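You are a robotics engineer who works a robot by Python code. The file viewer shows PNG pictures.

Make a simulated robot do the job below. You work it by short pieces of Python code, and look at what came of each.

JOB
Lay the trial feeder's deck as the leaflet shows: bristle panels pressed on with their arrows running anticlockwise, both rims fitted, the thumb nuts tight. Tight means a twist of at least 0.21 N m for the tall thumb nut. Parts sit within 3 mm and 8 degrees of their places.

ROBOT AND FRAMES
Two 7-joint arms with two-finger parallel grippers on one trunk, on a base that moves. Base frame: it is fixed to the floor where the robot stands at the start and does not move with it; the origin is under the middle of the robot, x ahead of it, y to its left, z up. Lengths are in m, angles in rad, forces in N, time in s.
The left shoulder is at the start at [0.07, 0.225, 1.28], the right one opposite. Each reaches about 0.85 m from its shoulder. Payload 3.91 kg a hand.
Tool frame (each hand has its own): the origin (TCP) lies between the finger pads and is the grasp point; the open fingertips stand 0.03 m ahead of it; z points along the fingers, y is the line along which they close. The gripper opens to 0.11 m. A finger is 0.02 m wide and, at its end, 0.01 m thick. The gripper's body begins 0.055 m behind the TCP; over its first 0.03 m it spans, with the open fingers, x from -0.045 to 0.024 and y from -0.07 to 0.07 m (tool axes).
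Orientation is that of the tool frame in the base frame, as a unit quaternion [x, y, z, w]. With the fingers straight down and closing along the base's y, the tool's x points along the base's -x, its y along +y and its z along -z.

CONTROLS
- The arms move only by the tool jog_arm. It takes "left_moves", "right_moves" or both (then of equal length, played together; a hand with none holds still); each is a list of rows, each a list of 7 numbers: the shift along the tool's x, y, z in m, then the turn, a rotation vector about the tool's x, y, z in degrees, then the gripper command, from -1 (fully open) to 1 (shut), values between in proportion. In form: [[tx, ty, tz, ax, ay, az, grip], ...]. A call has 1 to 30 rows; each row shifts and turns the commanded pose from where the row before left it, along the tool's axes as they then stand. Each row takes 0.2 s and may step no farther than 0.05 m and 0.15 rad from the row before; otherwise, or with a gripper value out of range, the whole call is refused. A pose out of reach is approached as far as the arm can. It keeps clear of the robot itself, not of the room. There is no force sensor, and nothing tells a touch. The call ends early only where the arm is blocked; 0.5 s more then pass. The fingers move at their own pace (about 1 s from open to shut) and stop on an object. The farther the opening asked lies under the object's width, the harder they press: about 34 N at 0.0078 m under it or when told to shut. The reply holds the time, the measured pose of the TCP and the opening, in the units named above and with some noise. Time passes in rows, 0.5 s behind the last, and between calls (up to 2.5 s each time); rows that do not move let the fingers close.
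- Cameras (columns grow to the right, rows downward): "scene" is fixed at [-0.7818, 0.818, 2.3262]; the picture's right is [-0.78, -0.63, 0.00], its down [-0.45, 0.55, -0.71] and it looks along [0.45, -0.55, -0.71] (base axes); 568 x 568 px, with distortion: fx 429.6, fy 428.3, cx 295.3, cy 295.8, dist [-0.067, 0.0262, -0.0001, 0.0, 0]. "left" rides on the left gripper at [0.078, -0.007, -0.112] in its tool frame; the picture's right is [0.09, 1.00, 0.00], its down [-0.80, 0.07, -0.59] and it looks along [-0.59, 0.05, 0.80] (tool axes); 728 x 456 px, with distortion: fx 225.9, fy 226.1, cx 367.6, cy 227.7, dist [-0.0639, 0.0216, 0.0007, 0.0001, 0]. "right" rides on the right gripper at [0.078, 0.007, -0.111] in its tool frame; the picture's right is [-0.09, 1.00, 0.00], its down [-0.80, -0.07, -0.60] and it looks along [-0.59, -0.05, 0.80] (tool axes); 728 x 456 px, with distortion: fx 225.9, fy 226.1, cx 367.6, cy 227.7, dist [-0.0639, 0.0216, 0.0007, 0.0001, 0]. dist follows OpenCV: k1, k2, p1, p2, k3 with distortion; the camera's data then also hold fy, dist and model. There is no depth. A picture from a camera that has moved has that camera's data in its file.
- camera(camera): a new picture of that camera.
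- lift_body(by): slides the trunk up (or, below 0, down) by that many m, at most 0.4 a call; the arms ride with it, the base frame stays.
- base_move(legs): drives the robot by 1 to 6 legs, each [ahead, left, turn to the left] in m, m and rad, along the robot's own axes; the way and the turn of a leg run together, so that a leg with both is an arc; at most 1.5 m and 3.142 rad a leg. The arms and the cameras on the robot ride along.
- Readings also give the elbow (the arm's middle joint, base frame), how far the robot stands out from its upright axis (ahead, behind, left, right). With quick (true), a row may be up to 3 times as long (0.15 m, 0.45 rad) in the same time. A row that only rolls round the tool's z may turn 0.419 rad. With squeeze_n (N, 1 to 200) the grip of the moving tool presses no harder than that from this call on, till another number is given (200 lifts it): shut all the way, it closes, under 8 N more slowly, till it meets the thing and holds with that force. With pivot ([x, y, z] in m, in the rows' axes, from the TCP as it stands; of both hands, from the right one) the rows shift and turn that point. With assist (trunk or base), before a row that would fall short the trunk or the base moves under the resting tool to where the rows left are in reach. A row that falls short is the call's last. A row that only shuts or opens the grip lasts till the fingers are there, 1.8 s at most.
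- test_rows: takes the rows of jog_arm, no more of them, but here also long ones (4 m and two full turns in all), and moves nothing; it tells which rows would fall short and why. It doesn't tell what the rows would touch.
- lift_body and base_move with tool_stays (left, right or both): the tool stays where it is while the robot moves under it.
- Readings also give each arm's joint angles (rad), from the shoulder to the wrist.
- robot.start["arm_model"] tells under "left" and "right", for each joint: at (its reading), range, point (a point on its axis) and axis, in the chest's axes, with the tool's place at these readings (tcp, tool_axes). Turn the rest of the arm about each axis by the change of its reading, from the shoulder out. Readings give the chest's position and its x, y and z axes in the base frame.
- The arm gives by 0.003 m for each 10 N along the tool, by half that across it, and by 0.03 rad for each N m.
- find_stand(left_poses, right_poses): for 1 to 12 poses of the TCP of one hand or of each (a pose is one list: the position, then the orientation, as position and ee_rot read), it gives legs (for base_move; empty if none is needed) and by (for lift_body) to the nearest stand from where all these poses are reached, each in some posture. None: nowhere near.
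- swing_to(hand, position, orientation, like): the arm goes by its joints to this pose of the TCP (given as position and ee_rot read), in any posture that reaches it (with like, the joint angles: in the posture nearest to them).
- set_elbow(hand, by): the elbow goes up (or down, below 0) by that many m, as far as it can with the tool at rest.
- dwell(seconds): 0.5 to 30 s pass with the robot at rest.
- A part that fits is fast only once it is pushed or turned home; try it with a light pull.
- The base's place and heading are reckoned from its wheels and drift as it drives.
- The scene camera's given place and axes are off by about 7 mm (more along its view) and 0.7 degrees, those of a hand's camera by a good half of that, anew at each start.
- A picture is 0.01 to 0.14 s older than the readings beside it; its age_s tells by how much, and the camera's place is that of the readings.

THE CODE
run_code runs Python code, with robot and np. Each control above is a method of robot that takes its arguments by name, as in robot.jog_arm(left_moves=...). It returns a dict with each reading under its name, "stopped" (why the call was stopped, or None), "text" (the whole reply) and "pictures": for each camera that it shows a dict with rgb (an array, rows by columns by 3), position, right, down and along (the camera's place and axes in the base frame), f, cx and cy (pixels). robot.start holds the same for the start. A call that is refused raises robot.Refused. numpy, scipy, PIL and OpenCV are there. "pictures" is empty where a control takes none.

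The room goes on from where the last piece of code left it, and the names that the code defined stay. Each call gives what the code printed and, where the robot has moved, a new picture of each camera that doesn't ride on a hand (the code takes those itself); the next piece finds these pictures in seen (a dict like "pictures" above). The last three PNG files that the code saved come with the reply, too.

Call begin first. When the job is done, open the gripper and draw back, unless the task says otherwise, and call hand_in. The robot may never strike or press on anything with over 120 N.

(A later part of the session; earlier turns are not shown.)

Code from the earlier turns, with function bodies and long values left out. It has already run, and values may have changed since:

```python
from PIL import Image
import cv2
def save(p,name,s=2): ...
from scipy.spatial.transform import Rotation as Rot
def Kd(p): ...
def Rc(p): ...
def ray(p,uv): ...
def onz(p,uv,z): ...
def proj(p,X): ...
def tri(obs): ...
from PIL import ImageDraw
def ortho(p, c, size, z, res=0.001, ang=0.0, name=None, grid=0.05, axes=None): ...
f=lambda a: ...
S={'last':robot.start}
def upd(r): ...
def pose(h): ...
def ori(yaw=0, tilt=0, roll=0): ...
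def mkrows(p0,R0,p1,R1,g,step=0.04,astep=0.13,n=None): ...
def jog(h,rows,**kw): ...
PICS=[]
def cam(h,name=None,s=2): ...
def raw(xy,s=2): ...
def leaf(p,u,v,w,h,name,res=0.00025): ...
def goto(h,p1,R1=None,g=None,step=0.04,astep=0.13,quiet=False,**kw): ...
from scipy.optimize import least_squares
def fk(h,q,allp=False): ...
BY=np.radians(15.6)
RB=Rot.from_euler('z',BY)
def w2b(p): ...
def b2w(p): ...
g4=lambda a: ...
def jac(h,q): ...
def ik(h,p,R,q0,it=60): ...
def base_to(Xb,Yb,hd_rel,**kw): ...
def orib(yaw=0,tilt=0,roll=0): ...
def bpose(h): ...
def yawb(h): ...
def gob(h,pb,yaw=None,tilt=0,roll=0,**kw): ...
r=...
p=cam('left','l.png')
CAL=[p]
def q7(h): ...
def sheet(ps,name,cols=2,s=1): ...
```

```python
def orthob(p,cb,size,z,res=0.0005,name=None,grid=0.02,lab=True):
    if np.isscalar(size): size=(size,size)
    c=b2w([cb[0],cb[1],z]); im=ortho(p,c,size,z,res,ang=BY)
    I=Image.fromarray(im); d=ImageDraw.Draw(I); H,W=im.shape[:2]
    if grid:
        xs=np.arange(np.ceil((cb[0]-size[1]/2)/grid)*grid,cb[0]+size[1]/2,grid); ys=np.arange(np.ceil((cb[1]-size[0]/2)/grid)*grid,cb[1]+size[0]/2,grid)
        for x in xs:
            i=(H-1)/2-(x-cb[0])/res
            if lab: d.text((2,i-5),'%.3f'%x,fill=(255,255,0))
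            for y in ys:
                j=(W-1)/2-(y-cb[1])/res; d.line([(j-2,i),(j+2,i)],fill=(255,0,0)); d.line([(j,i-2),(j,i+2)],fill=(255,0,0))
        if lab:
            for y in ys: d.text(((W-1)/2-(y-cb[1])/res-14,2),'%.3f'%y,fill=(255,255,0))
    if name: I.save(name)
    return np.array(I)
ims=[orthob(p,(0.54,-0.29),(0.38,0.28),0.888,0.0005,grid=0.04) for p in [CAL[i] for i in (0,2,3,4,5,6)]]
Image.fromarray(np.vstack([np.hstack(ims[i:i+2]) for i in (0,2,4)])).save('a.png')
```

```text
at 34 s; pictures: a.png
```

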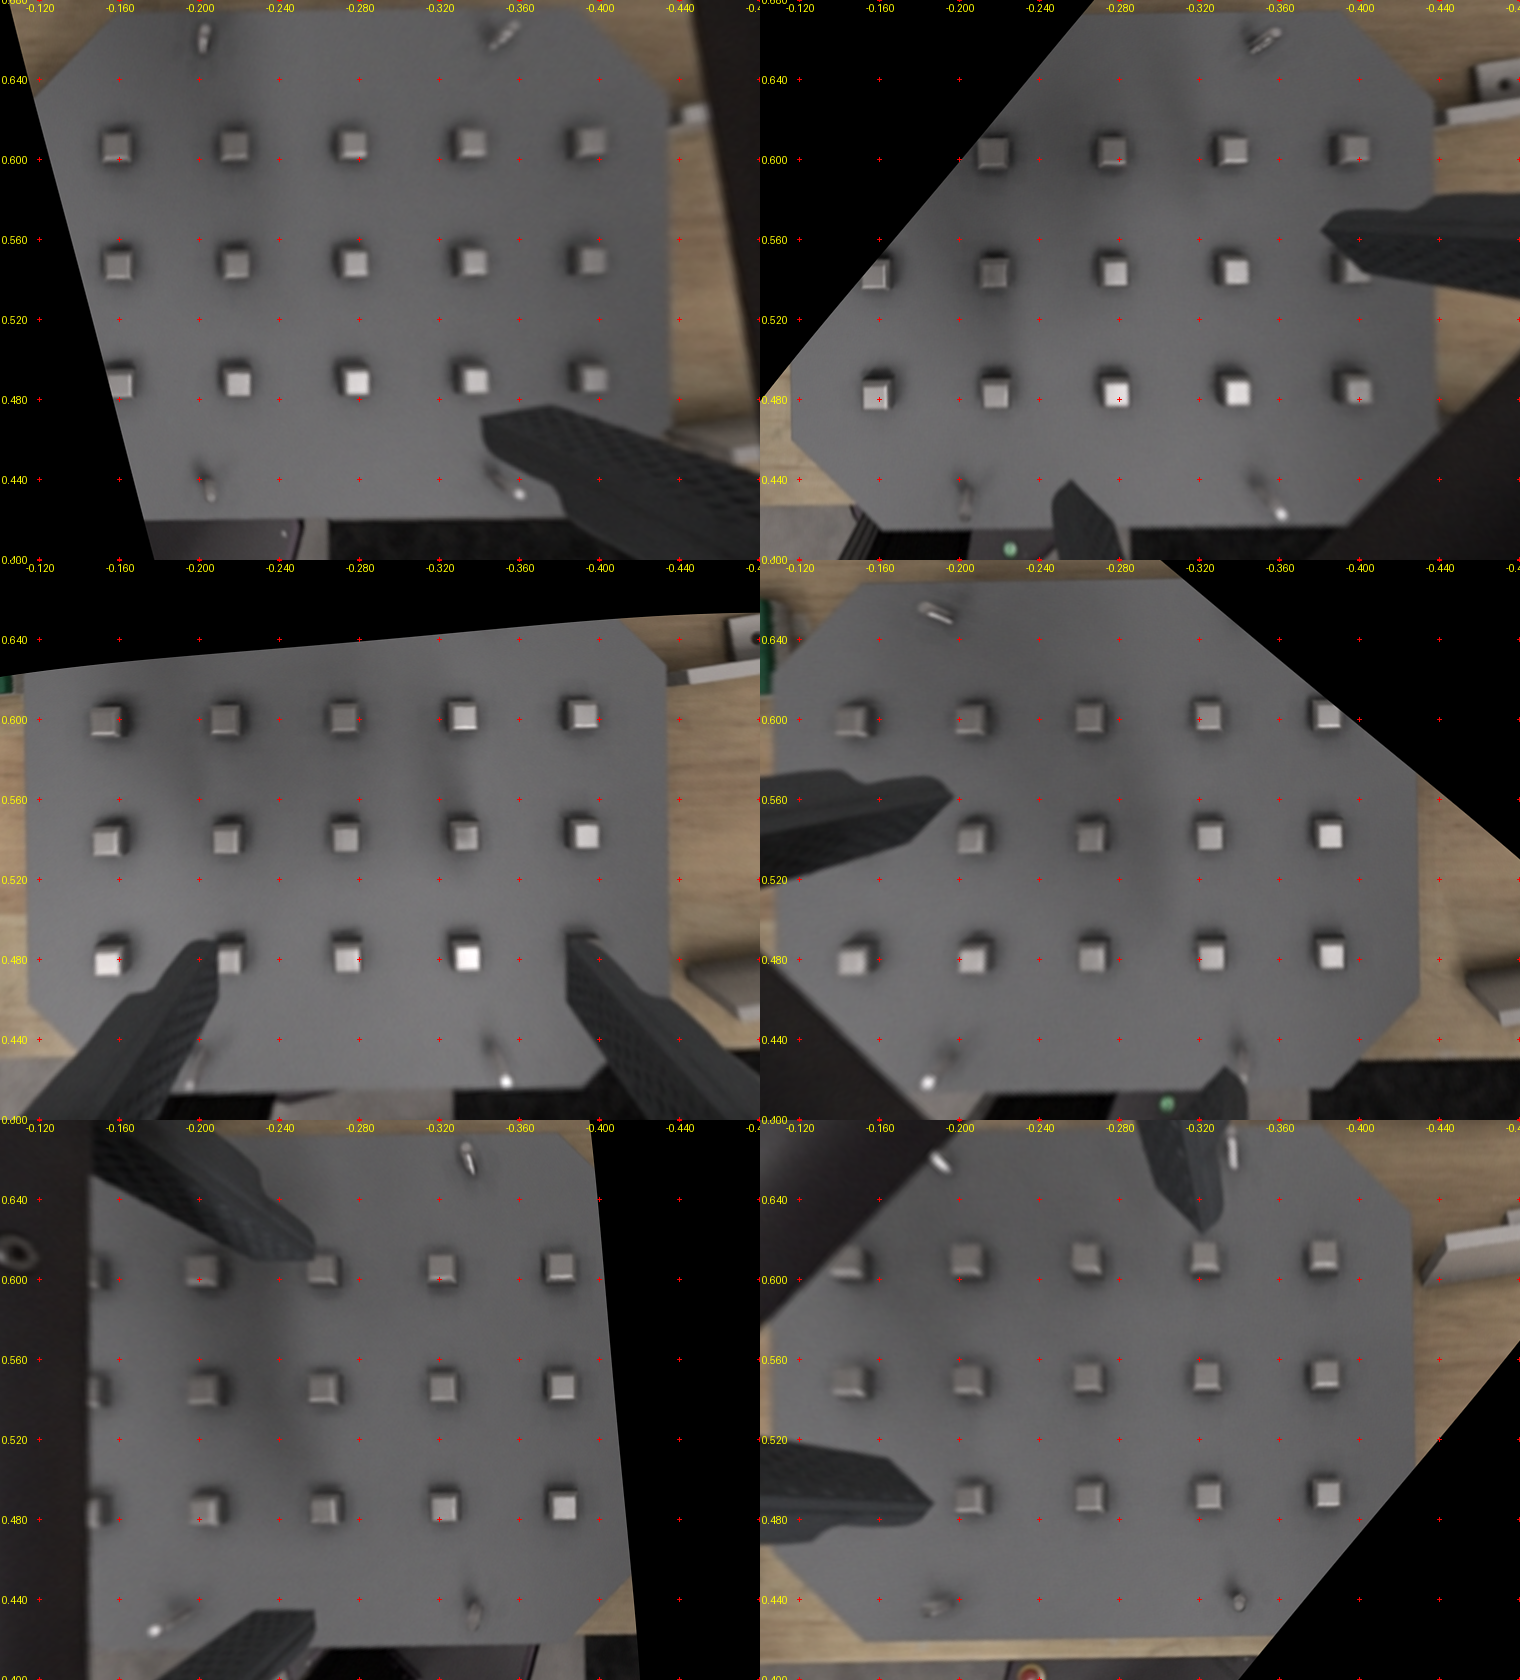

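```python
from scipy import ndimage as ndi
# camera in tool frame (as given)
def cam_in_tool(p):
    t,R=p['tcp']; return R.inv().apply(p['position']-t), R.inv()*Rot.from_matrix(Rc(p))
cs=[cam_in_tool(p) for p in CAL]
print([np.round(c[0],4) for c in cs])
CT={'left':(np.mean([c[0] for c in cs],0),Rot.concatenate([c[1] for c in cs]).mean())}
cs2=[cam_in_tool(p) for p in PICS if p.get('hand')=='right']
CT['right']=(np.mean([c[0] for c in cs2],0),Rot.concatenate([c[1] for c in cs2]).mean())
print(CT['left'][0],CT['left'][1].as_matrix(),CT['right'][0])
HE={'left':np.zeros(6),'right':np.zeros(6)}
def toolpose_from_pic(p):
    # tool pose consistent with the (4 decimal) camera data
    t,R=CT[p['hand']]; Rt=Rot.from_matrix(Rc(p))*R.inv(); return np.array(p['position'])-Rt.apply(t),Rt
def mkcam(p,tp,Rt,he=None):
    h=p['hand']; he=HE[h] if he is None else he
    t,R=CT[h]; q=dict(p); M=(Rt*Rot.from_rotvec(he[3:])*R).as_matrix()
    q['position']=tp+Rt.apply(t+he[:3]); q['right'],q['down'],q['along']=M.T; q['tool']=(tp,Rt); return q
def corr(p,he=None,d=None):
    tp,Rt=toolpose_from_pic(p)
    if d is not None: tp=tp+d[:3]; Rt=Rot.from_rotvec(d[3:])*Rt
    return mkcam(p,tp,Rt,he)
def selfmask(p,w,mar=4):
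    q=mkcam(p,np.zeros(3),Rot.identity()); m=np.zeros((456,728),np.uint8)
    for s in (1,-1):
        for (z0,z1,th) in ((-0.06,0.008,0.024),(0.0,0.032,0.013)):
            P=[[x,s*y,z] for x in(-0.013,0.013) for y in (w/2-0.002,w/2+th) for z in (z0,z1)]
            cv2.fillConvexPoly(m,cv2.convexHull(proj(q,P).astype(np.int32)),1)
    if p['hand']=='left': poly=[(355,275),(380,335),(415,375),(1020,420),(1075,410),(1105,335),(1228,90),(1228,0),(222,0),(222,60)]
    else: poly=[(335,325),(355,390),(395,424),(1060,392),(1118,290),(1285,50),(1285,0),(150,0),(150,60)]
    cv2.fillPoly(m,[np.round(raw(poly)).astype(np.int32)],1)
    return cv2.dilate(m,np.ones((2*mar+1,2*mar+1),np.uint8))>0
def visible(uv,m,b=4):
    uv=np.atleast_2d(uv); ok=(uv[:,0]>b)&(uv[:,0]<727-b)&(uv[:,1]>b)&(uv[:,1]<455-b)
    i=np.clip(np.round(uv).astype(int),0,[727,455]); return ok&~m[i[:,1],i[:,0]]
# deck frame: x far, y left, z up, origin centre of plate top
def dk2w(D,P):
    return Rot.from_euler('z',D[3]).apply(P)+np.array(D[:3])
GEO=dict(pitch=0.0585,hp=0.006,A=0.127,B=0.159,ch=0.044)
def pegs(g=None):
    g=g or GEO; return np.array([[(1-r)*g['pitch'],(2-c)*g['pitch'],g['hp']] for r in range(3) for c in range(5)])
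def outline(g=None):
    g=g or GEO; A,B,c=g['A'],g['B'],g['ch']
    return np.array([[A,B-c,0],[A,-B+c,0],[A-c,-B,0],[-A+c,-B,0],[-A,-B+c,0],[-A,B-c,0],[-A+c,B,0],[A-c,B,0]])
def find_peg(q,X,yaw,srch=0.008,side=0.013):
    res=0.00025; n=0.024+2*srch
    im=ortho(q,X,n,X[2],res,ang=yaw).astype(np.float32).mean(2)
    im=np.log(im+10)
    k=int(round(0.019/res))|1; yy,xx=np.abs(np.mgrid[:k,:k]-(k-1)/2)*res; dd=np.maximum(xx,yy)-side/2
    T=(-dd/0.001*np.exp(-dd**2/2/0.001**2)).astype(np.float32); T-=T.mean()
    sc_=cv2.matchTemplate(im,T,cv2.TM_CCOEFF); o=(sc_.shape[0]-1)/2
    rr=np.hypot(*(np.mgrid[:sc_.shape[0],:sc_.shape[1]]-o))*res; s2=np.where(rr<srch,sc_,-1e9)
    i,j=np.unravel_index(s2.argmax(),s2.shape)
    di=0.5*(sc_[i-1,j]-sc_[i+1,j])/(sc_[i-1,j]-2*sc_[i,j]+sc_[i+1,j]); dj=0.5*(sc_[i,j-1]-sc_[i,j+1])/(sc_[i,j-1]-2*sc_[i,j]+sc_[i,j+1])
    di=np.clip(di,-1,1); dj=np.clip(dj,-1,1)
    u=np.array([np.cos(yaw),np.sin(yaw),0]); rt=np.array([np.sin(yaw),-np.cos(yaw),0])
    Y=X+(j+dj-o)*res*rt-(i+di-o)*res*u
    return proj(q,Y)[0],sc_[i,j]
def peg_obs(q,D,m,srch=0.008,which=range(15)):
    out=[]; P=dk2w(D,pegs())
    for k in which:
        X=P[k]; box=X+dk2w([0,0,0,D[3]],np.array([[a,b,0] for a in(-.01,0,.01) for b in(-.01,0,.01)]))
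        if not visible(proj(q,box),m,2).all(): continue
        uv,s=find_peg(q,X,D[3],srch); out.append((k,uv,s))
    return out
D=np.r_[b2w([0.545,-0.270,0.888]),BY+np.radians(-0.5)]
def ba(CALs,obs,D,fit_geo=True,he0=None,h='left'):
    n=len(CALs); he0=HE[h] if he0 is None else he0
    def res(x):
        he=x[:6]; Dd=x[6:10]; g=dict(GEO); 
        if fit_geo: g['pitch']=x[10]
        P=dk2w(Dd,pegs(g)); r=[]
        for i,(p,ob) in enumerate(zip(CALs,obs)):
            d=x[11+6*i:17+6*i]; q=corr(p,he,d)
            r.append(((proj(q,P[[o[0] for o in ob]])-np.array([o[1] for o in ob]))/0.3).ravel())
            r.append(d/np.array([.0006]*3+[.003]*3))
        r.append(he/np.array([.004]*3+[.007]*3)); r.append([(x[10]-GEO['pitch'])/0.01])
        return np.concatenate(r)
    x0=np.r_[he0,D,GEO['pitch'],np.zeros(6*n)]
    s=least_squares(res,x0,loss='soft_l1',x_scale=0.001)
    cov=np.linalg.inv(s.jac.T@s.jac)
    return s.x,np.sqrt(np.diag(cov)),s.fun
ms=selfmask(CAL[0],0.11)
ds=[None]*len(CAL)
for it,sr in enumerate([0.011,0.004]):
    obs=[peg_obs(corr(p,None,d),D,ms,sr) for p,d in zip(CAL,ds)]
    x,sd,f_=ba(CAL,obs,D); HE['left']=x[:6]; D=x[6:10]; GEO['pitch']=x[10]; ds=list(x[11:].reshape(-1,6))
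    print([len(o) for o in obs],'he',x[:3]*1000,np.degrees(x[3:6]),'sd',sd[:3]*1000,np.degrees(sd[3:6]),'D',w2b(D[:3]),np.degrees(D[3]-BY),sd[6:10],'pitch',x[10],sd[10],'rms',np.sqrt(np.mean(f_**2)))
print(np.array(ds)*1000)
```

```text
[array([ 0.0788, -0.0069, -0.1109]), array([ 0.0776, -0.0062, -0.112 ]), array([ 0.0791, -0.0076, -0.1117]), array([ 0.0784, -0.006 , -0.1111]), array([ 0.0773, -0.0067, -0.1119]), array([ 0.0776, -0.0069, -0.1097]), array([ 0.0791, -0.0072, -0.1121])]
[ 0.0783 -0.0068 -0.1114] [[ 0.0896 -0.8007 -0.5923]
 [ 0.996   0.0722  0.053 ]
 [ 0.0004 -0.5947  0.804 ]] [ 0.0771  0.0068 -0.1112]
[11, 8, 11, 12, 10, 10, 11] he [-0.1981 -1.3177  0.0503] [ 0.082   0.3913 -0.0818] sd [1.2079 0.7644 3.9907] [0.1515 0.1451 0.3938] D [ 0.5463 -0.2712  0.8988] 0.8004435119927004 [0.0004 0.0004 0.005  0.007 ] pitch 0.05530727996054183 0.0007534053505612973 rms 6.4796981654603005
[12, 8, 11, 12, 10, 10, 11] he [ 0.178  -1.2959  0.0221] [ 0.089   0.3103 -0.0969] sd [1.1292 0.7552 3.9911] [0.1397 0.133  0.3978] D [ 0.5464 -0.2712  0.8988] 0.8429644494694623 [0.0003 0.0004 0.0049 0.0071] pitch 0.055351071839405123 0.0007060990395420044 rms 0.5096667307430037
[[ 0.3081 -0.3267 -0.2191 -0.8487 -1.8378  1.3381]
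 [-0.1926  0.4068 -0.5141  1.707  -0.1699  1.6287]
 [ 0.1061  0.0821 -0.6149  2.0278 -1.3689  0.6633]
 [-0.4983  0.4612  0.7155  3.123  -0.6271 -1.9059]
 [-0.2274 -0.5614 -0.3029  0.0157  0.1888 -0.2085]
 [ 0.3443 -0.4876  0.6961  0.3113 -1.0344  0.5914]
 [ 0.1036  0.3335  0.4949  3.6375 -0.4188 -2.0471]]
at 34 s; pictures: none, as the robot has not moved
```

```python
def dwell(t): return upd(robot.dwell(seconds=t))
for pb,yw,tl,rl in [([0.53,-0.36,1.0],-270,0,0),([0.55,-0.22,1.0],-270,-20,0),([0.55,-0.30,1.0],-270,22,0),([0.53,-0.27,1.10],-225,0,0),([0.50,-0.20,0.97],-180,0,0),([0.50,-0.35,0.97],-180,0,0),([0.54,-0.27,1.0],-180,-20,0),([0.54,-0.18,1.0],-90,0,0),([0.54,-0.33,0.97],-90,0,0),([0.54,-0.27,1.0],-90,20,0),([0.54,-0.27,1.0],-90,0,20),([0.54,-0.27,1.0],-90,0,-12),([0.54,-0.25,1.10],-90,0,0)]:
    r=gob('left',pb,yw,tl,rl); dwell(0.5); CAL.append(cam('left'))
sheet(CAL[7:],'a.png',cols=3)
```

```text
left at [ 0.6064 -0.2053  1.001 ] err mm [-0.9 -1.1  1. ] rot [ 0.57 -0.    0.34] w 0.1099 t 35.8
left at [ 0.589  -0.0626  0.9999] err mm [ 0.1  1.4 -0.1] rot [-0.51 -0.31 -0.13] w 0.1099 t 37.5
left at [ 0.609  -0.1409  0.9987] err mm [-1.4  0.1 -1.3] rot [-0.05  0.18  0.09] w 0.1099 t 39.7
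left at [ 0.5853 -0.1182  1.1004] err mm [ 2.2 -0.7  0.4] rot [ 0.28  0.16 -0.03] w 0.1099 t 42.2
left at [ 0.5375 -0.0586  0.9677] err mm [ 2.1 -0.4 -2.3] rot [-0.11 -0.02  0.27] w 0.1099 t 44.5
left at [ 0.5738 -0.2047  0.97  ] err mm [-1.9 -2.1  0. ] rot [0.1  0.13 0.03] w 0.1099 t 46.2
left at [ 0.5934 -0.1122  1.0016] err mm [0.7 2.6 1.6] rot [-0.31  0.08 -0.01] w 0.1099 t 47.7
left at [ 0.5674 -0.0287  0.9972] err mm [-1.1 -0.5 -2.8] rot [ 0.    0.   -0.49] w 0.1099 t 51.3
left at [ 0.608  -0.1735  0.9704] err mm [-0.9 -0.9  0.4] rot [-0.11  0.23 -0.  ] w 0.1099 t 53.3
left at [ 0.5926 -0.1124  0.9988] err mm [-0.1  2.4 -1.2] rot [ 0.31 -0.41  0.58] w 0.1099 t 55.5
left at [ 0.592  -0.1158  1.0032] err mm [-0.7 -1.   3.2] rot [-0.33  0.14 -0.3 ] w 0.1099 t 57.4
left at [ 0.5932 -0.1147  0.9992] err mm [ 0.5  0.1 -0.8] rot [-0.22  0.02  0.2 ] w 0.1099 t 60.0
left at [ 0.5856 -0.0969  1.1017] err mm [-1.7 -1.3  1.7] rot [0.   0.   0.18] w 0.1099 t 61.6
at 62 s; pictures: scene
```

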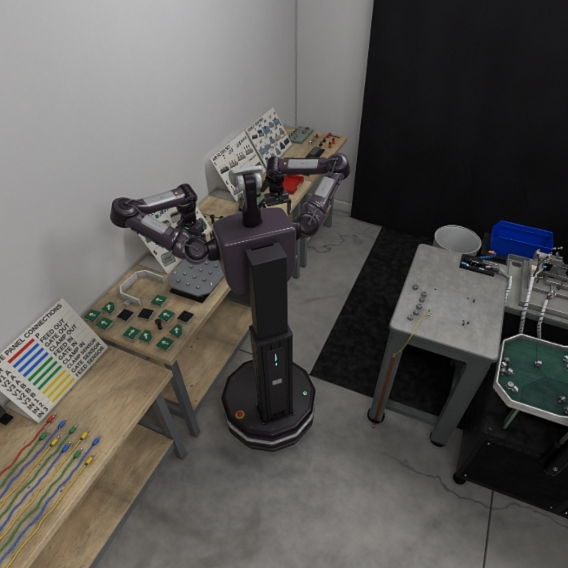

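```python
def edge_obs(q,segs,m,srch=4,spacing=0.008,feat=None,sign=0,trim=0.004,minG=3,sig=0.8):
    # segs: list of (P0,P1) in world; returns list of (seg idx, t, uv, normal, strength)
    im=q['rgb'].astype(np.float32) if feat is None else feat
    if im.ndim==2: im=im[...,None]
    im=np.stack([ndi.gaussian_filter(im[...,c],sig) for c in range(im.shape[2])],-1)
    out=[]; ss=np.arange(-srch-1,srch+1.01,0.25)
    for k,(a,b) in enumerate(segs):
        L=np.linalg.norm(b-a); n=max(2,int((L-2*trim)/spacing)+1)
        for t in np.linspace(trim/L,1-trim/L,n):
            u=proj(q,[a+t*(b-a),a+(t+1e-3)*(b-a)]); d=u[1]-u[0]
            if u[0,0]<-999 or np.linalg.norm(d)==0: continue
            d/=np.linalg.norm(d); nn=np.array([d[1],-d[0]]); u=u[0]
            if not visible(np.array([u,u+nn*srch,u-nn*srch]),m,3).all(): continue
            pts=u[None,None]+ss[:,None,None]*nn+np.array([-1,0,1])[None,:,None]*d
            pr=np.stack([ndi.map_coordinates(im[...,c],[pts[...,1],pts[...,0]],order=1).mean(1) for c in range(im.shape[2])],-1)
            gr=(pr[8:]-pr[:-8])/2
            gm=np.linalg.norm(gr,axis=1) if sign==0 else sign*gr[:,0]
            i=gm.argmax()
            if i==0 or i==len(gm)-1 or gm[i]<minG: continue
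            lo=i;hi=i
            while lo>0 and gm[lo-1]>0.7*gm[i]: lo-=1
            while hi<len(gm)-1 and gm[hi+1]>0.7*gm[i]: hi+=1
            w=gm[lo:hi+1]-0.7*gm[i]; s0=(ss[4:-4][lo:hi+1]*w).sum()/w.sum()
            out.append((k,t,u+s0*nn,nn,gm[i]))
    return out
def loop(P): return [(P[i],P[(i+1)%len(P)]) for i in range(len(P))]
def edge_res(q,segs,eo):
    if not eo: return np.zeros(0)
    A=np.array([s[0] for s in segs]);B=np.array([s[1] for s in segs])
    k=np.array([o[0] for o in eo]);t=np.array([o[1] for o in eo])[:,None]
    return ((proj(q,A[k]+t*(B[k]-A[k]))-np.array([o[2] for o in eo]))*np.array([o[3] for o in eo])).sum(1)
ds=ds+[None]*(len(CAL)-len(ds))
for it,sr in enumerate([0.008,0.003]):
    obs=[peg_obs(corr(p,None,d),D,ms,sr) for p,d in zip(CAL,ds)]
    x,sd,f_=ba(CAL,obs,D); HE['left']=x[:6]; D=x[6:10]; GEO['pitch']=x[10]; ds=list(x[11:].reshape(-1,6))
    print([len(o) for o in obs],'he',x[:3]*1000,np.degrees(x[3:6]),'sd',sd[:3]*1000,np.degrees(sd[3:6]),'D',w2b(D[:3]),np.degrees(D[3]-BY),sd[6:10],'pitch',x[10],sd[10],'rms',np.sqrt(np.mean(f_**2)))
print(np.array(ds).std(0)*1000)
def orthod(q,c,size,z,res=0.0005,Dd=None):
    Dd=D if Dd is None else Dd
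    X=dk2w(Dd,[c[0],c[1],z]); return ortho(q,X,size,X[2],res,ang=Dd[3])
ims=[orthod(corr(CAL[i],None,ds[i]),(0,0),(0.36,0.28),0.0) for i in (0,10,19,4)]
Image.fromarray(np.vstack([np.hstack(ims[i:i+2]) for i in (0,2)])).save('a.png')
```

```text
[12, 8, 11, 12, 10, 10, 11, 8, 9, 12, 14, 12, 8, 7, 8, 7, 12, 8, 7, 15] he [ 1.5181 -0.9806 -1.3642] [ 0.1556  0.2084 -0.1074] sd [0.4409 0.4342 1.1738] [0.0818 0.0801 0.1876] D [ 0.5466 -0.271   0.8977] 0.8631580511858692 [0.0002 0.0002 0.0011 0.0032] pitch 0.05611583743155006 0.00019954597759374283 rms 2.6262644748018826
[12, 8, 11, 12, 10, 10, 11, 7, 8, 12, 14, 12, 8, 8, 8, 7, 12, 8, 7, 15] he [ 1.344  -1.0164 -1.8239] [ 0.1579  0.2463 -0.1363] sd [0.4245 0.4325 1.1634] [0.0843 0.0804 0.1883] D [ 0.5465 -0.271   0.898 ] 0.8950454567070246 [0.0002 0.0002 0.001  0.0032] pitch 0.05611703339401393 0.00019201448126236257 rms 0.5591041625647272
[0.3914 0.397  0.592  1.4308 1.2755 1.4162]
at 62 s; pictures: a.png
```

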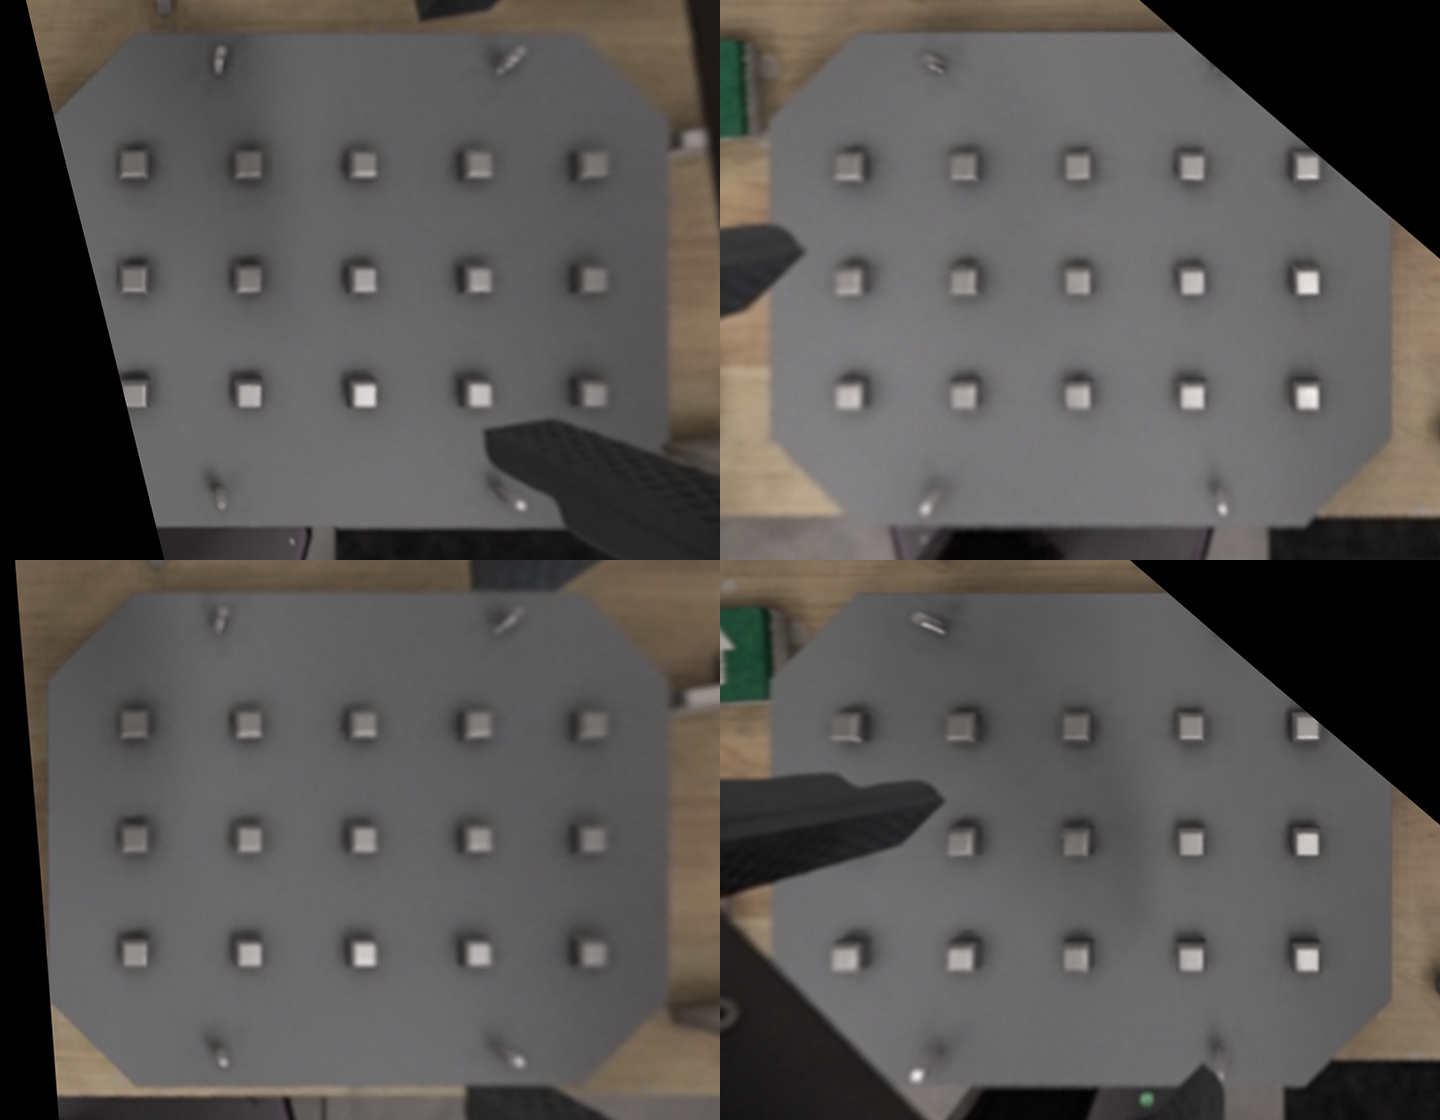

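```python
GEO.update(A=0.123,B=0.155,ch=0.043)
def ba2(CALs,obs,eobs,D,h='left',keys=('pitch','hp','A','B','ch')):
    n=len(CALs); nk=len(keys); o0=10+nk
    def res(x):
        he=x[:6]; Dd=x[6:10]; g=dict(GEO); g.update(zip(keys,x[10:o0]))
        P=dk2w(Dd,pegs(g)); sg=loop(dk2w(Dd,outline(g))); r=[]
        for i,(p,ob,eo) in enumerate(zip(CALs,obs,eobs)):
            d=x[o0+6*i:o0+6+6*i]; q=corr(p,he,d)
            if ob: r.append(((proj(q,P[[o[0] for o in ob]])-np.array([o[1] for o in ob]))/0.25).ravel())
            r.append(edge_res(q,sg,eo)/0.4)
            r.append(d/np.array([.0005]*3+[.002]*3))
        r.append(he/np.array([.004]*3+[.007]*3))
        return np.concatenate(r)
    x0=np.r_[HE[h],D,[GEO[k] for k in keys],np.zeros(6*n)]
    s=least_squares(res,x0,loss='soft_l1',x_scale=0.001)
    sd=np.sqrt(np.diag(np.linalg.inv(s.jac.T@s.jac))); x=s.x
    print('he',x[:3]*1000,np.degrees(x[3:6]),'sd',sd[:3]*1000,np.degrees(sd[3:6]),'\nD',w2b(x[6:9]),np.degrees(x[9]-BY),sd[6:10],dict(zip(keys,np.round(x[10:o0],5))),sd[10:o0],'rms',np.sqrt(np.mean(s.fun**2)))
    return x[:6],x[6:10],dict(zip(keys,x[10:o0])),list(x[o0:].reshape(-1,6))
for it in range(2):
    qs=[corr(p,None,d) for p,d in zip(CAL,ds)]
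    obs=[peg_obs(q,D,ms,0.003) for q in qs]
    eobs=[edge_obs(q,loop(dk2w(D,outline())),ms,srch=3 if it==0 else 2,spacing=0.015) for q in qs]
    HE['left'],D,g_,ds=ba2(CAL,obs,eobs,D); GEO.update(g_)
print(np.array(ds).std(0)*1000)
def draw(q,segs,name,crop=None,s=4,pts=None,col=(255,0,0)):
    im=Image.fromarray(q['rgb'][::-1,::-1]); crop=crop or (0,0,728,456)
    im=im.crop(crop); im=im.resize((im.width*s,im.height*s),Image.BICUBIC); d=ImageDraw.Draw(im)
    T=lambda uv:(np.array([727,455])-uv-np.array(crop[:2])+.5)*s-.5
    for a,b in segs:
        u=proj(q,np.linspace(a,b,8))
        if (u>-999).all(): d.line([tuple(v) for v in T(u)],fill=col)
    if pts is not None:
        for v in T(np.atleast_2d(pts)): d.ellipse([v[0]-1.5,v[1]-1.5,v[0]+1.5,v[1]+1.5],fill=(0,255,255))
    if name: im.save(name)
    return np.array(im)
q=mkcam(CAL[3],np.zeros(3),Rot.identity())
sg=[]
for s_ in (1,-1):
    sg+=loop(np.array([[-.01,s_*.055,.03],[.01,s_*.055,.03],[.01,s_*.055,-.03],[-.01,s_*.055,-.03]]))
    sg+=loop(np.array([[-.01,s_*.055,.03],[.01,s_*.055,.03],[.01,s_*.065,.03],[-.01,s_*.065,.03]]))
q['rgb']=np.clip(CAL[1]['rgb']*1.8,0,255).astype(np.uint8)
draw(q,sg,'a.png',(200,170,520,290),5)
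```

```text
he [ 1.6743 -1.0233 -1.49  ] [ 0.1445  0.1514 -0.1089] sd [0.3115 0.2777 0.9477] [0.0453 0.0477 0.1386] 
D [ 0.5466 -0.271   0.897 ] 0.8922130723424628 [0.0002 0.0002 0.0009 0.0024] {'pitch': np.float64(0.0561), 'hp': np.float64(0.00691), 'A': np.float64(0.12398), 'B': np.float64(0.15606), 'ch': np.float64(0.04392)} [0.0002 0.0001 0.0004 0.0004 0.0002] rms 0.8272523031919643
he [ 1.6297 -1.0077 -1.4898] [ 0.1452  0.1562 -0.105 ] sd [0.3108 0.2766 0.9518] [0.0446 0.0479 0.1379] 
D [ 0.5465 -0.271   0.8969] 0.887527242256795 [0.0002 0.0002 0.0009 0.0024] {'pitch': np.float64(0.05609), 'hp': np.float64(0.00701), 'A': np.float64(0.12402), 'B': np.float64(0.15613), 'ch': np.float64(0.04397)} [0.0002 0.0001 0.0003 0.0004 0.0002] rms 0.772449969692676
[0.3845 0.3779 0.5404 1.4114 1.276  1.3027]
at 62 s; pictures: a.png
```

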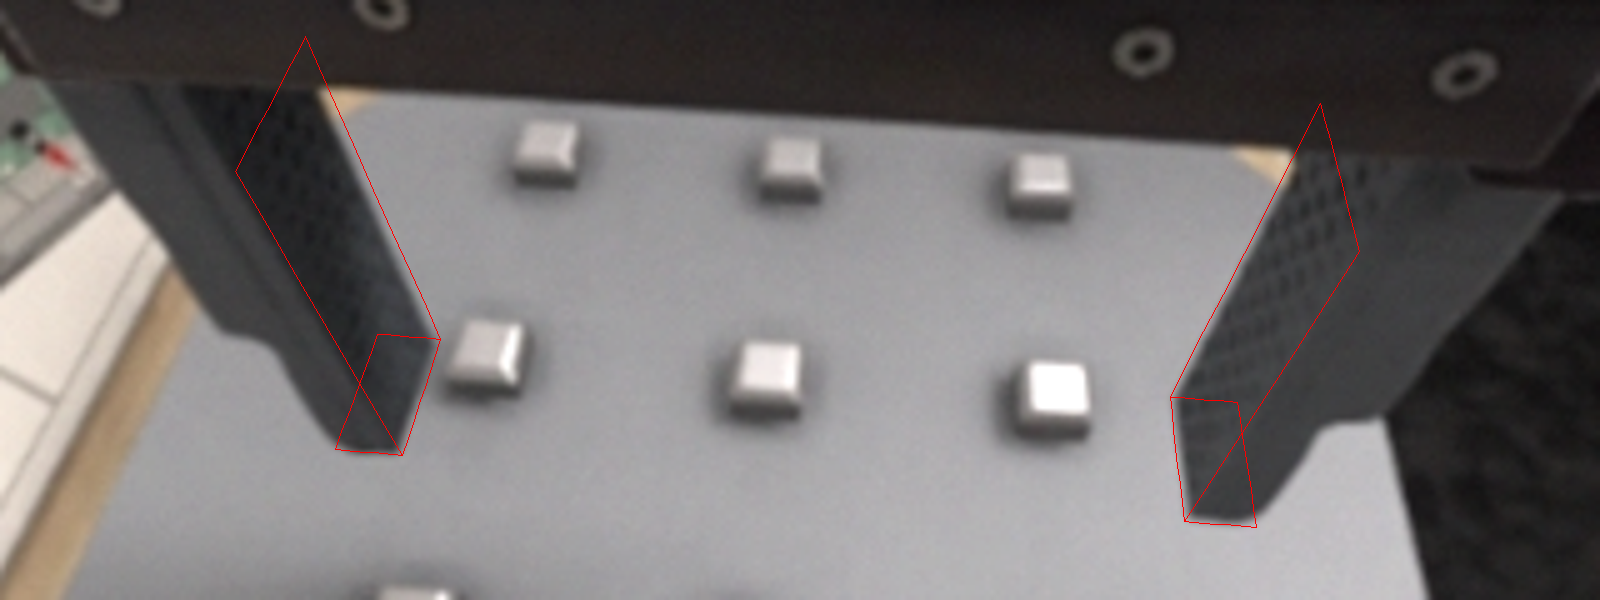

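```python
GEO.update(pitch=0.056,hp=0.007,A=0.124,B=0.156,ch=0.044)
SV=[]
for pb,yw in [([0.62,-0.12,1.03],-45),([0.62,0.08,1.0],0),([0.76,0.10,1.0],0),([0.72,0.08,1.0],-90),([0.60,0.06,1.0],-90)]:
    r=gob('left',pb,yw); print(r['left_joint angles'],w2b(r['left_elbow'])); dwell(0.5); SV.append(cam('left'))
sheet(SV[1:],'a.png')
orthob(corr(SV[2]),(0.78,0.05),(0.36,0.32),0.862,0.0003,name='b.png')
orthob(corr(SV[1]),(0.62,0.07),(0.36,0.32),0.862,0.0003,name='c.png')
```

```text
left at [0.6299 0.0431 1.0316] err mm [ 0.5 -8.1  1.6] rot [ 0.19 -0.17 -3.01] w 0.1099 t 63.9
clock: 63.9
left_position: [0.6299, 0.0431, 1.0316]
left_ee_rot: [0.279, 0.96, 0.002, 0.001]
left_gripper_width: 0.1099
left_joint angles: [2.532, 1.393, -2.532, 2.224, -1.477, 0.105, 2.271]
left_elbow: [0.5089, 0.3009, 1.324]
left hand out of reach, approached as far as the arm can: row 7 (row 7: joint 3, 5 at its end (1 is at the shoulder); short by 0.011 m and 0.052 rad)
right_position: [0.4161, -0.4894, 1.131]
right_ee_rot: [0.247, 0.969, 0.001, -0.002]
right_gripper_width: 0.1096
right_joint angles: [2.407, 0.836, -2.185, 2.061, -1.367, 0.489, 2.67]
right_elbow: [0.1384, -0.5773, 1.428]
left joints allow a turn about the tool's z of: [5.236, -0.698]
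trunk travel left (down, up): [-0.776, 0.164]
robot x, y, heading: [0.155, -0.0905, -0.504]
stands out: [0.472, 0.265, 0.593, 0.512]
chest position: [0.1589, -0.0923, 1.2794]
chest axes: [[0.8748, -0.4844, -0.0033], [0.4844, 0.8748, -0.0006], [0.0032, -0.0011, 1.0]]
[2.532, 1.393, -2.532, 2.224, -1.477, 0.105, 2.271] [0.5711 0.153  1.324 ]
left at [0.6296 0.0431 1.032 ] err mm [  54.  -200.7   32. ] rot [  0.37  -0.07 -47.65] w 0.1099 t 65.5
clock: 65.5
left_position: [0.6296, 0.0431, 1.032]
left_ee_rot: [0.276, 0.961, 0.003, 0.001]
left_gripper_width: 0.1099
left_joint angles: [2.531, 1.395, -2.529, 2.225, -1.478, 0.105, 2.279]
left_elbow: [0.5089, 0.3009, 1.324]
left hand out of reach, approached as far as the arm can: row 1 (row 1: joint 3, 5 at its end (1 is at the shoulder); short by 0.03 m and 0.122 rad)
right_position: [0.4158, -0.4893, 1.1311]
right_ee_rot: [0.247, 0.969, 0.0, -0.001]
right_gripper_width: 0.1096
right_joint angles: [2.407, 0.836, -2.183, 2.061, -1.367, 0.489, 2.67]
right_elbow: [0.1384, -0.5773, 1.428]
left joints allow a turn about the tool's z of: [5.236, -0.698]
trunk travel left (down, up): [-0.776, 0.164]
robot x, y, heading: [0.155, -0.0905, -0.504]
stands out: [0.472, 0.265, 0.593, 0.512]
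chest position: [0.1588, -0.0923, 1.2794]
chest axes: [[0.8749, -0.4844, -0.0032], [0.4844, 0.8749, -0.0006], [0.003, -0.001, 1.0]]
[2.531, 1.395, -2.529, 2.225, -1.478, 0.105, 2.279] [0.5711 0.153  1.324 ]
left at [0.6307 0.0425 1.0325] err mm [ -74.4 -258.2   32.5] rot [  0.37  -0.07 -47.65] w 0.1099 t 66.5
clock: 66.5
left_position: [0.6307, 0.0425, 1.0325]
left_ee_rot: [0.276, 0.961, 0.003, 0.001]
left_gripper_width: 0.1099
left_joint angles: [2.529, 1.395, -2.531, 2.222, -1.478, 0.101, 2.276]
left_elbow: [0.5089, 0.3009, 1.324]
left hand out of reach, approached as far as the arm can: row 1 (row 1: joint 3, 5 at its end (1 is at the shoulder); short by 0.037 m and 0.122 rad)
right_position: [0.4158, -0.4893, 1.1311]
right_ee_rot: [0.247, 0.969, 0.0, -0.001]
right_gripper_width: 0.1096
right_joint angles: [2.407, 0.836, -2.183, 2.061, -1.367, 0.489, 2.67]
right_elbow: [0.1384, -0.5773, 1.428]
left joints allow a turn about the tool's z of: [5.236, -0.698]
trunk travel left (down, up): [-0.776, 0.164]
robot x, y, heading: [0.155, -0.0905, -0.504]
stands out: [0.472, 0.265, 0.593, 0.512]
chest position: [0.1588, -0.0923, 1.2794]
chest axes: [[0.8749, -0.4844, -0.0032], [0.4844, 0.8749, -0.0006], [0.0031, -0.001, 1.0]]
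[2.529, 1.395, -2.531, 2.222, -1.478, 0.101, 2.276] [0.5711 0.153  1.324 ]
left at [0.6306 0.0425 1.0324] err mm [ -41.4 -228.2   32.4] rot [ 0.21 -0.31 42.35] w 0.1099 t 67.3
clock: 67.3
left_position: [0.6306, 0.0425, 1.0324]
left_ee_rot: [0.276, 0.961, 0.003, 0.001]
left_gripper_width: 0.1099
left_joint angles: [2.529, 1.396, -2.531, 2.222, -1.478, 0.101, 2.276]
left_elbow: [0.5089, 0.3009, 1.324]
left hand out of reach, approached as far as the arm can: row 1 (row 1: joint 3, 5 at its end (1 is at the shoulder); short by 0.039 m and 0.122 rad)
right_position: [0.4159, -0.4893, 1.1311]
right_ee_rot: [0.247, 0.969, 0.0, -0.001]
right_gripper_width: 0.1096
right_joint angles: [2.407, 0.836, -2.183, 2.061, -1.367, 0.489, 2.67]
right_elbow: [0.1384, -0.5773, 1.428]
left joints allow a turn about the tool's z of: [5.236, -0.698]
trunk travel left (down, up): [-0.776, 0.164]
robot x, y, heading: [0.155, -0.0905, -0.504]
stands out: [0.472, 0.265, 0.593, 0.512]
chest position: [0.1588, -0.0923, 1.2794]
chest axes: [[0.8749, -0.4844, -0.0032], [0.4844, 0.8749, -0.0006], [0.0031, -0.001, 1.0]]
[2.529, 1.396, -2.531, 2.222, -1.478, 0.101, 2.276] [0.5711 0.153  1.324 ]
left at [0.6306 0.0425 1.0325] err mm [  68.8 -176.6   32.5] rot [ 0.21 -0.31 42.35] w 0.1099 t 68.1
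clock: 68.1
left_position: [0.6306, 0.0425, 1.0325]
left_ee_rot: [0.276, 0.961, 0.003, 0.001]
left_gripper_width: 0.1099
left_joint angles: [2.529, 1.396, -2.531, 2.222, -1.478, 0.101, 2.276]
left_elbow: [0.5089, 0.3009, 1.324]
left hand out of reach, approached as far as the arm can: row 1 (row 1: joint 3, 5 at its end (1 is at the shoulder); short by 0.032 m and 0.122 rad)
right_position: [0.4158, -0.4893, 1.1311]
right_ee_rot: [0.247, 0.969, 0.0, -0.001]
right_gripper_width: 0.1096
right_joint angles: [2.407, 0.836, -2.183, 2.061, -1.367, 0.489, 2.67]
right_elbow: [0.1384, -0.5773, 1.428]
left joints allow a turn about the tool's z of: [5.236, -0.698]
trunk travel left (down, up): [-0.776, 0.164]
robot x, y, heading: [0.155, -0.0905, -0.504]
stands out: [0.472, 0.265, 0.593, 0.512]
chest position: [0.1588, -0.0923, 1.2794]
chest axes: [[0.8749, -0.4844, -0.0032], [0.4844, 0.8749, -0.0006], [0.0031, -0.001, 1.0]]
[2.529, 1.396, -2.531, 2.222, -1.478, 0.101, 2.276] [0.5711 0.153  1.324 ]
at 69 s; pictures: scene, a.png, b.png, c.png
```

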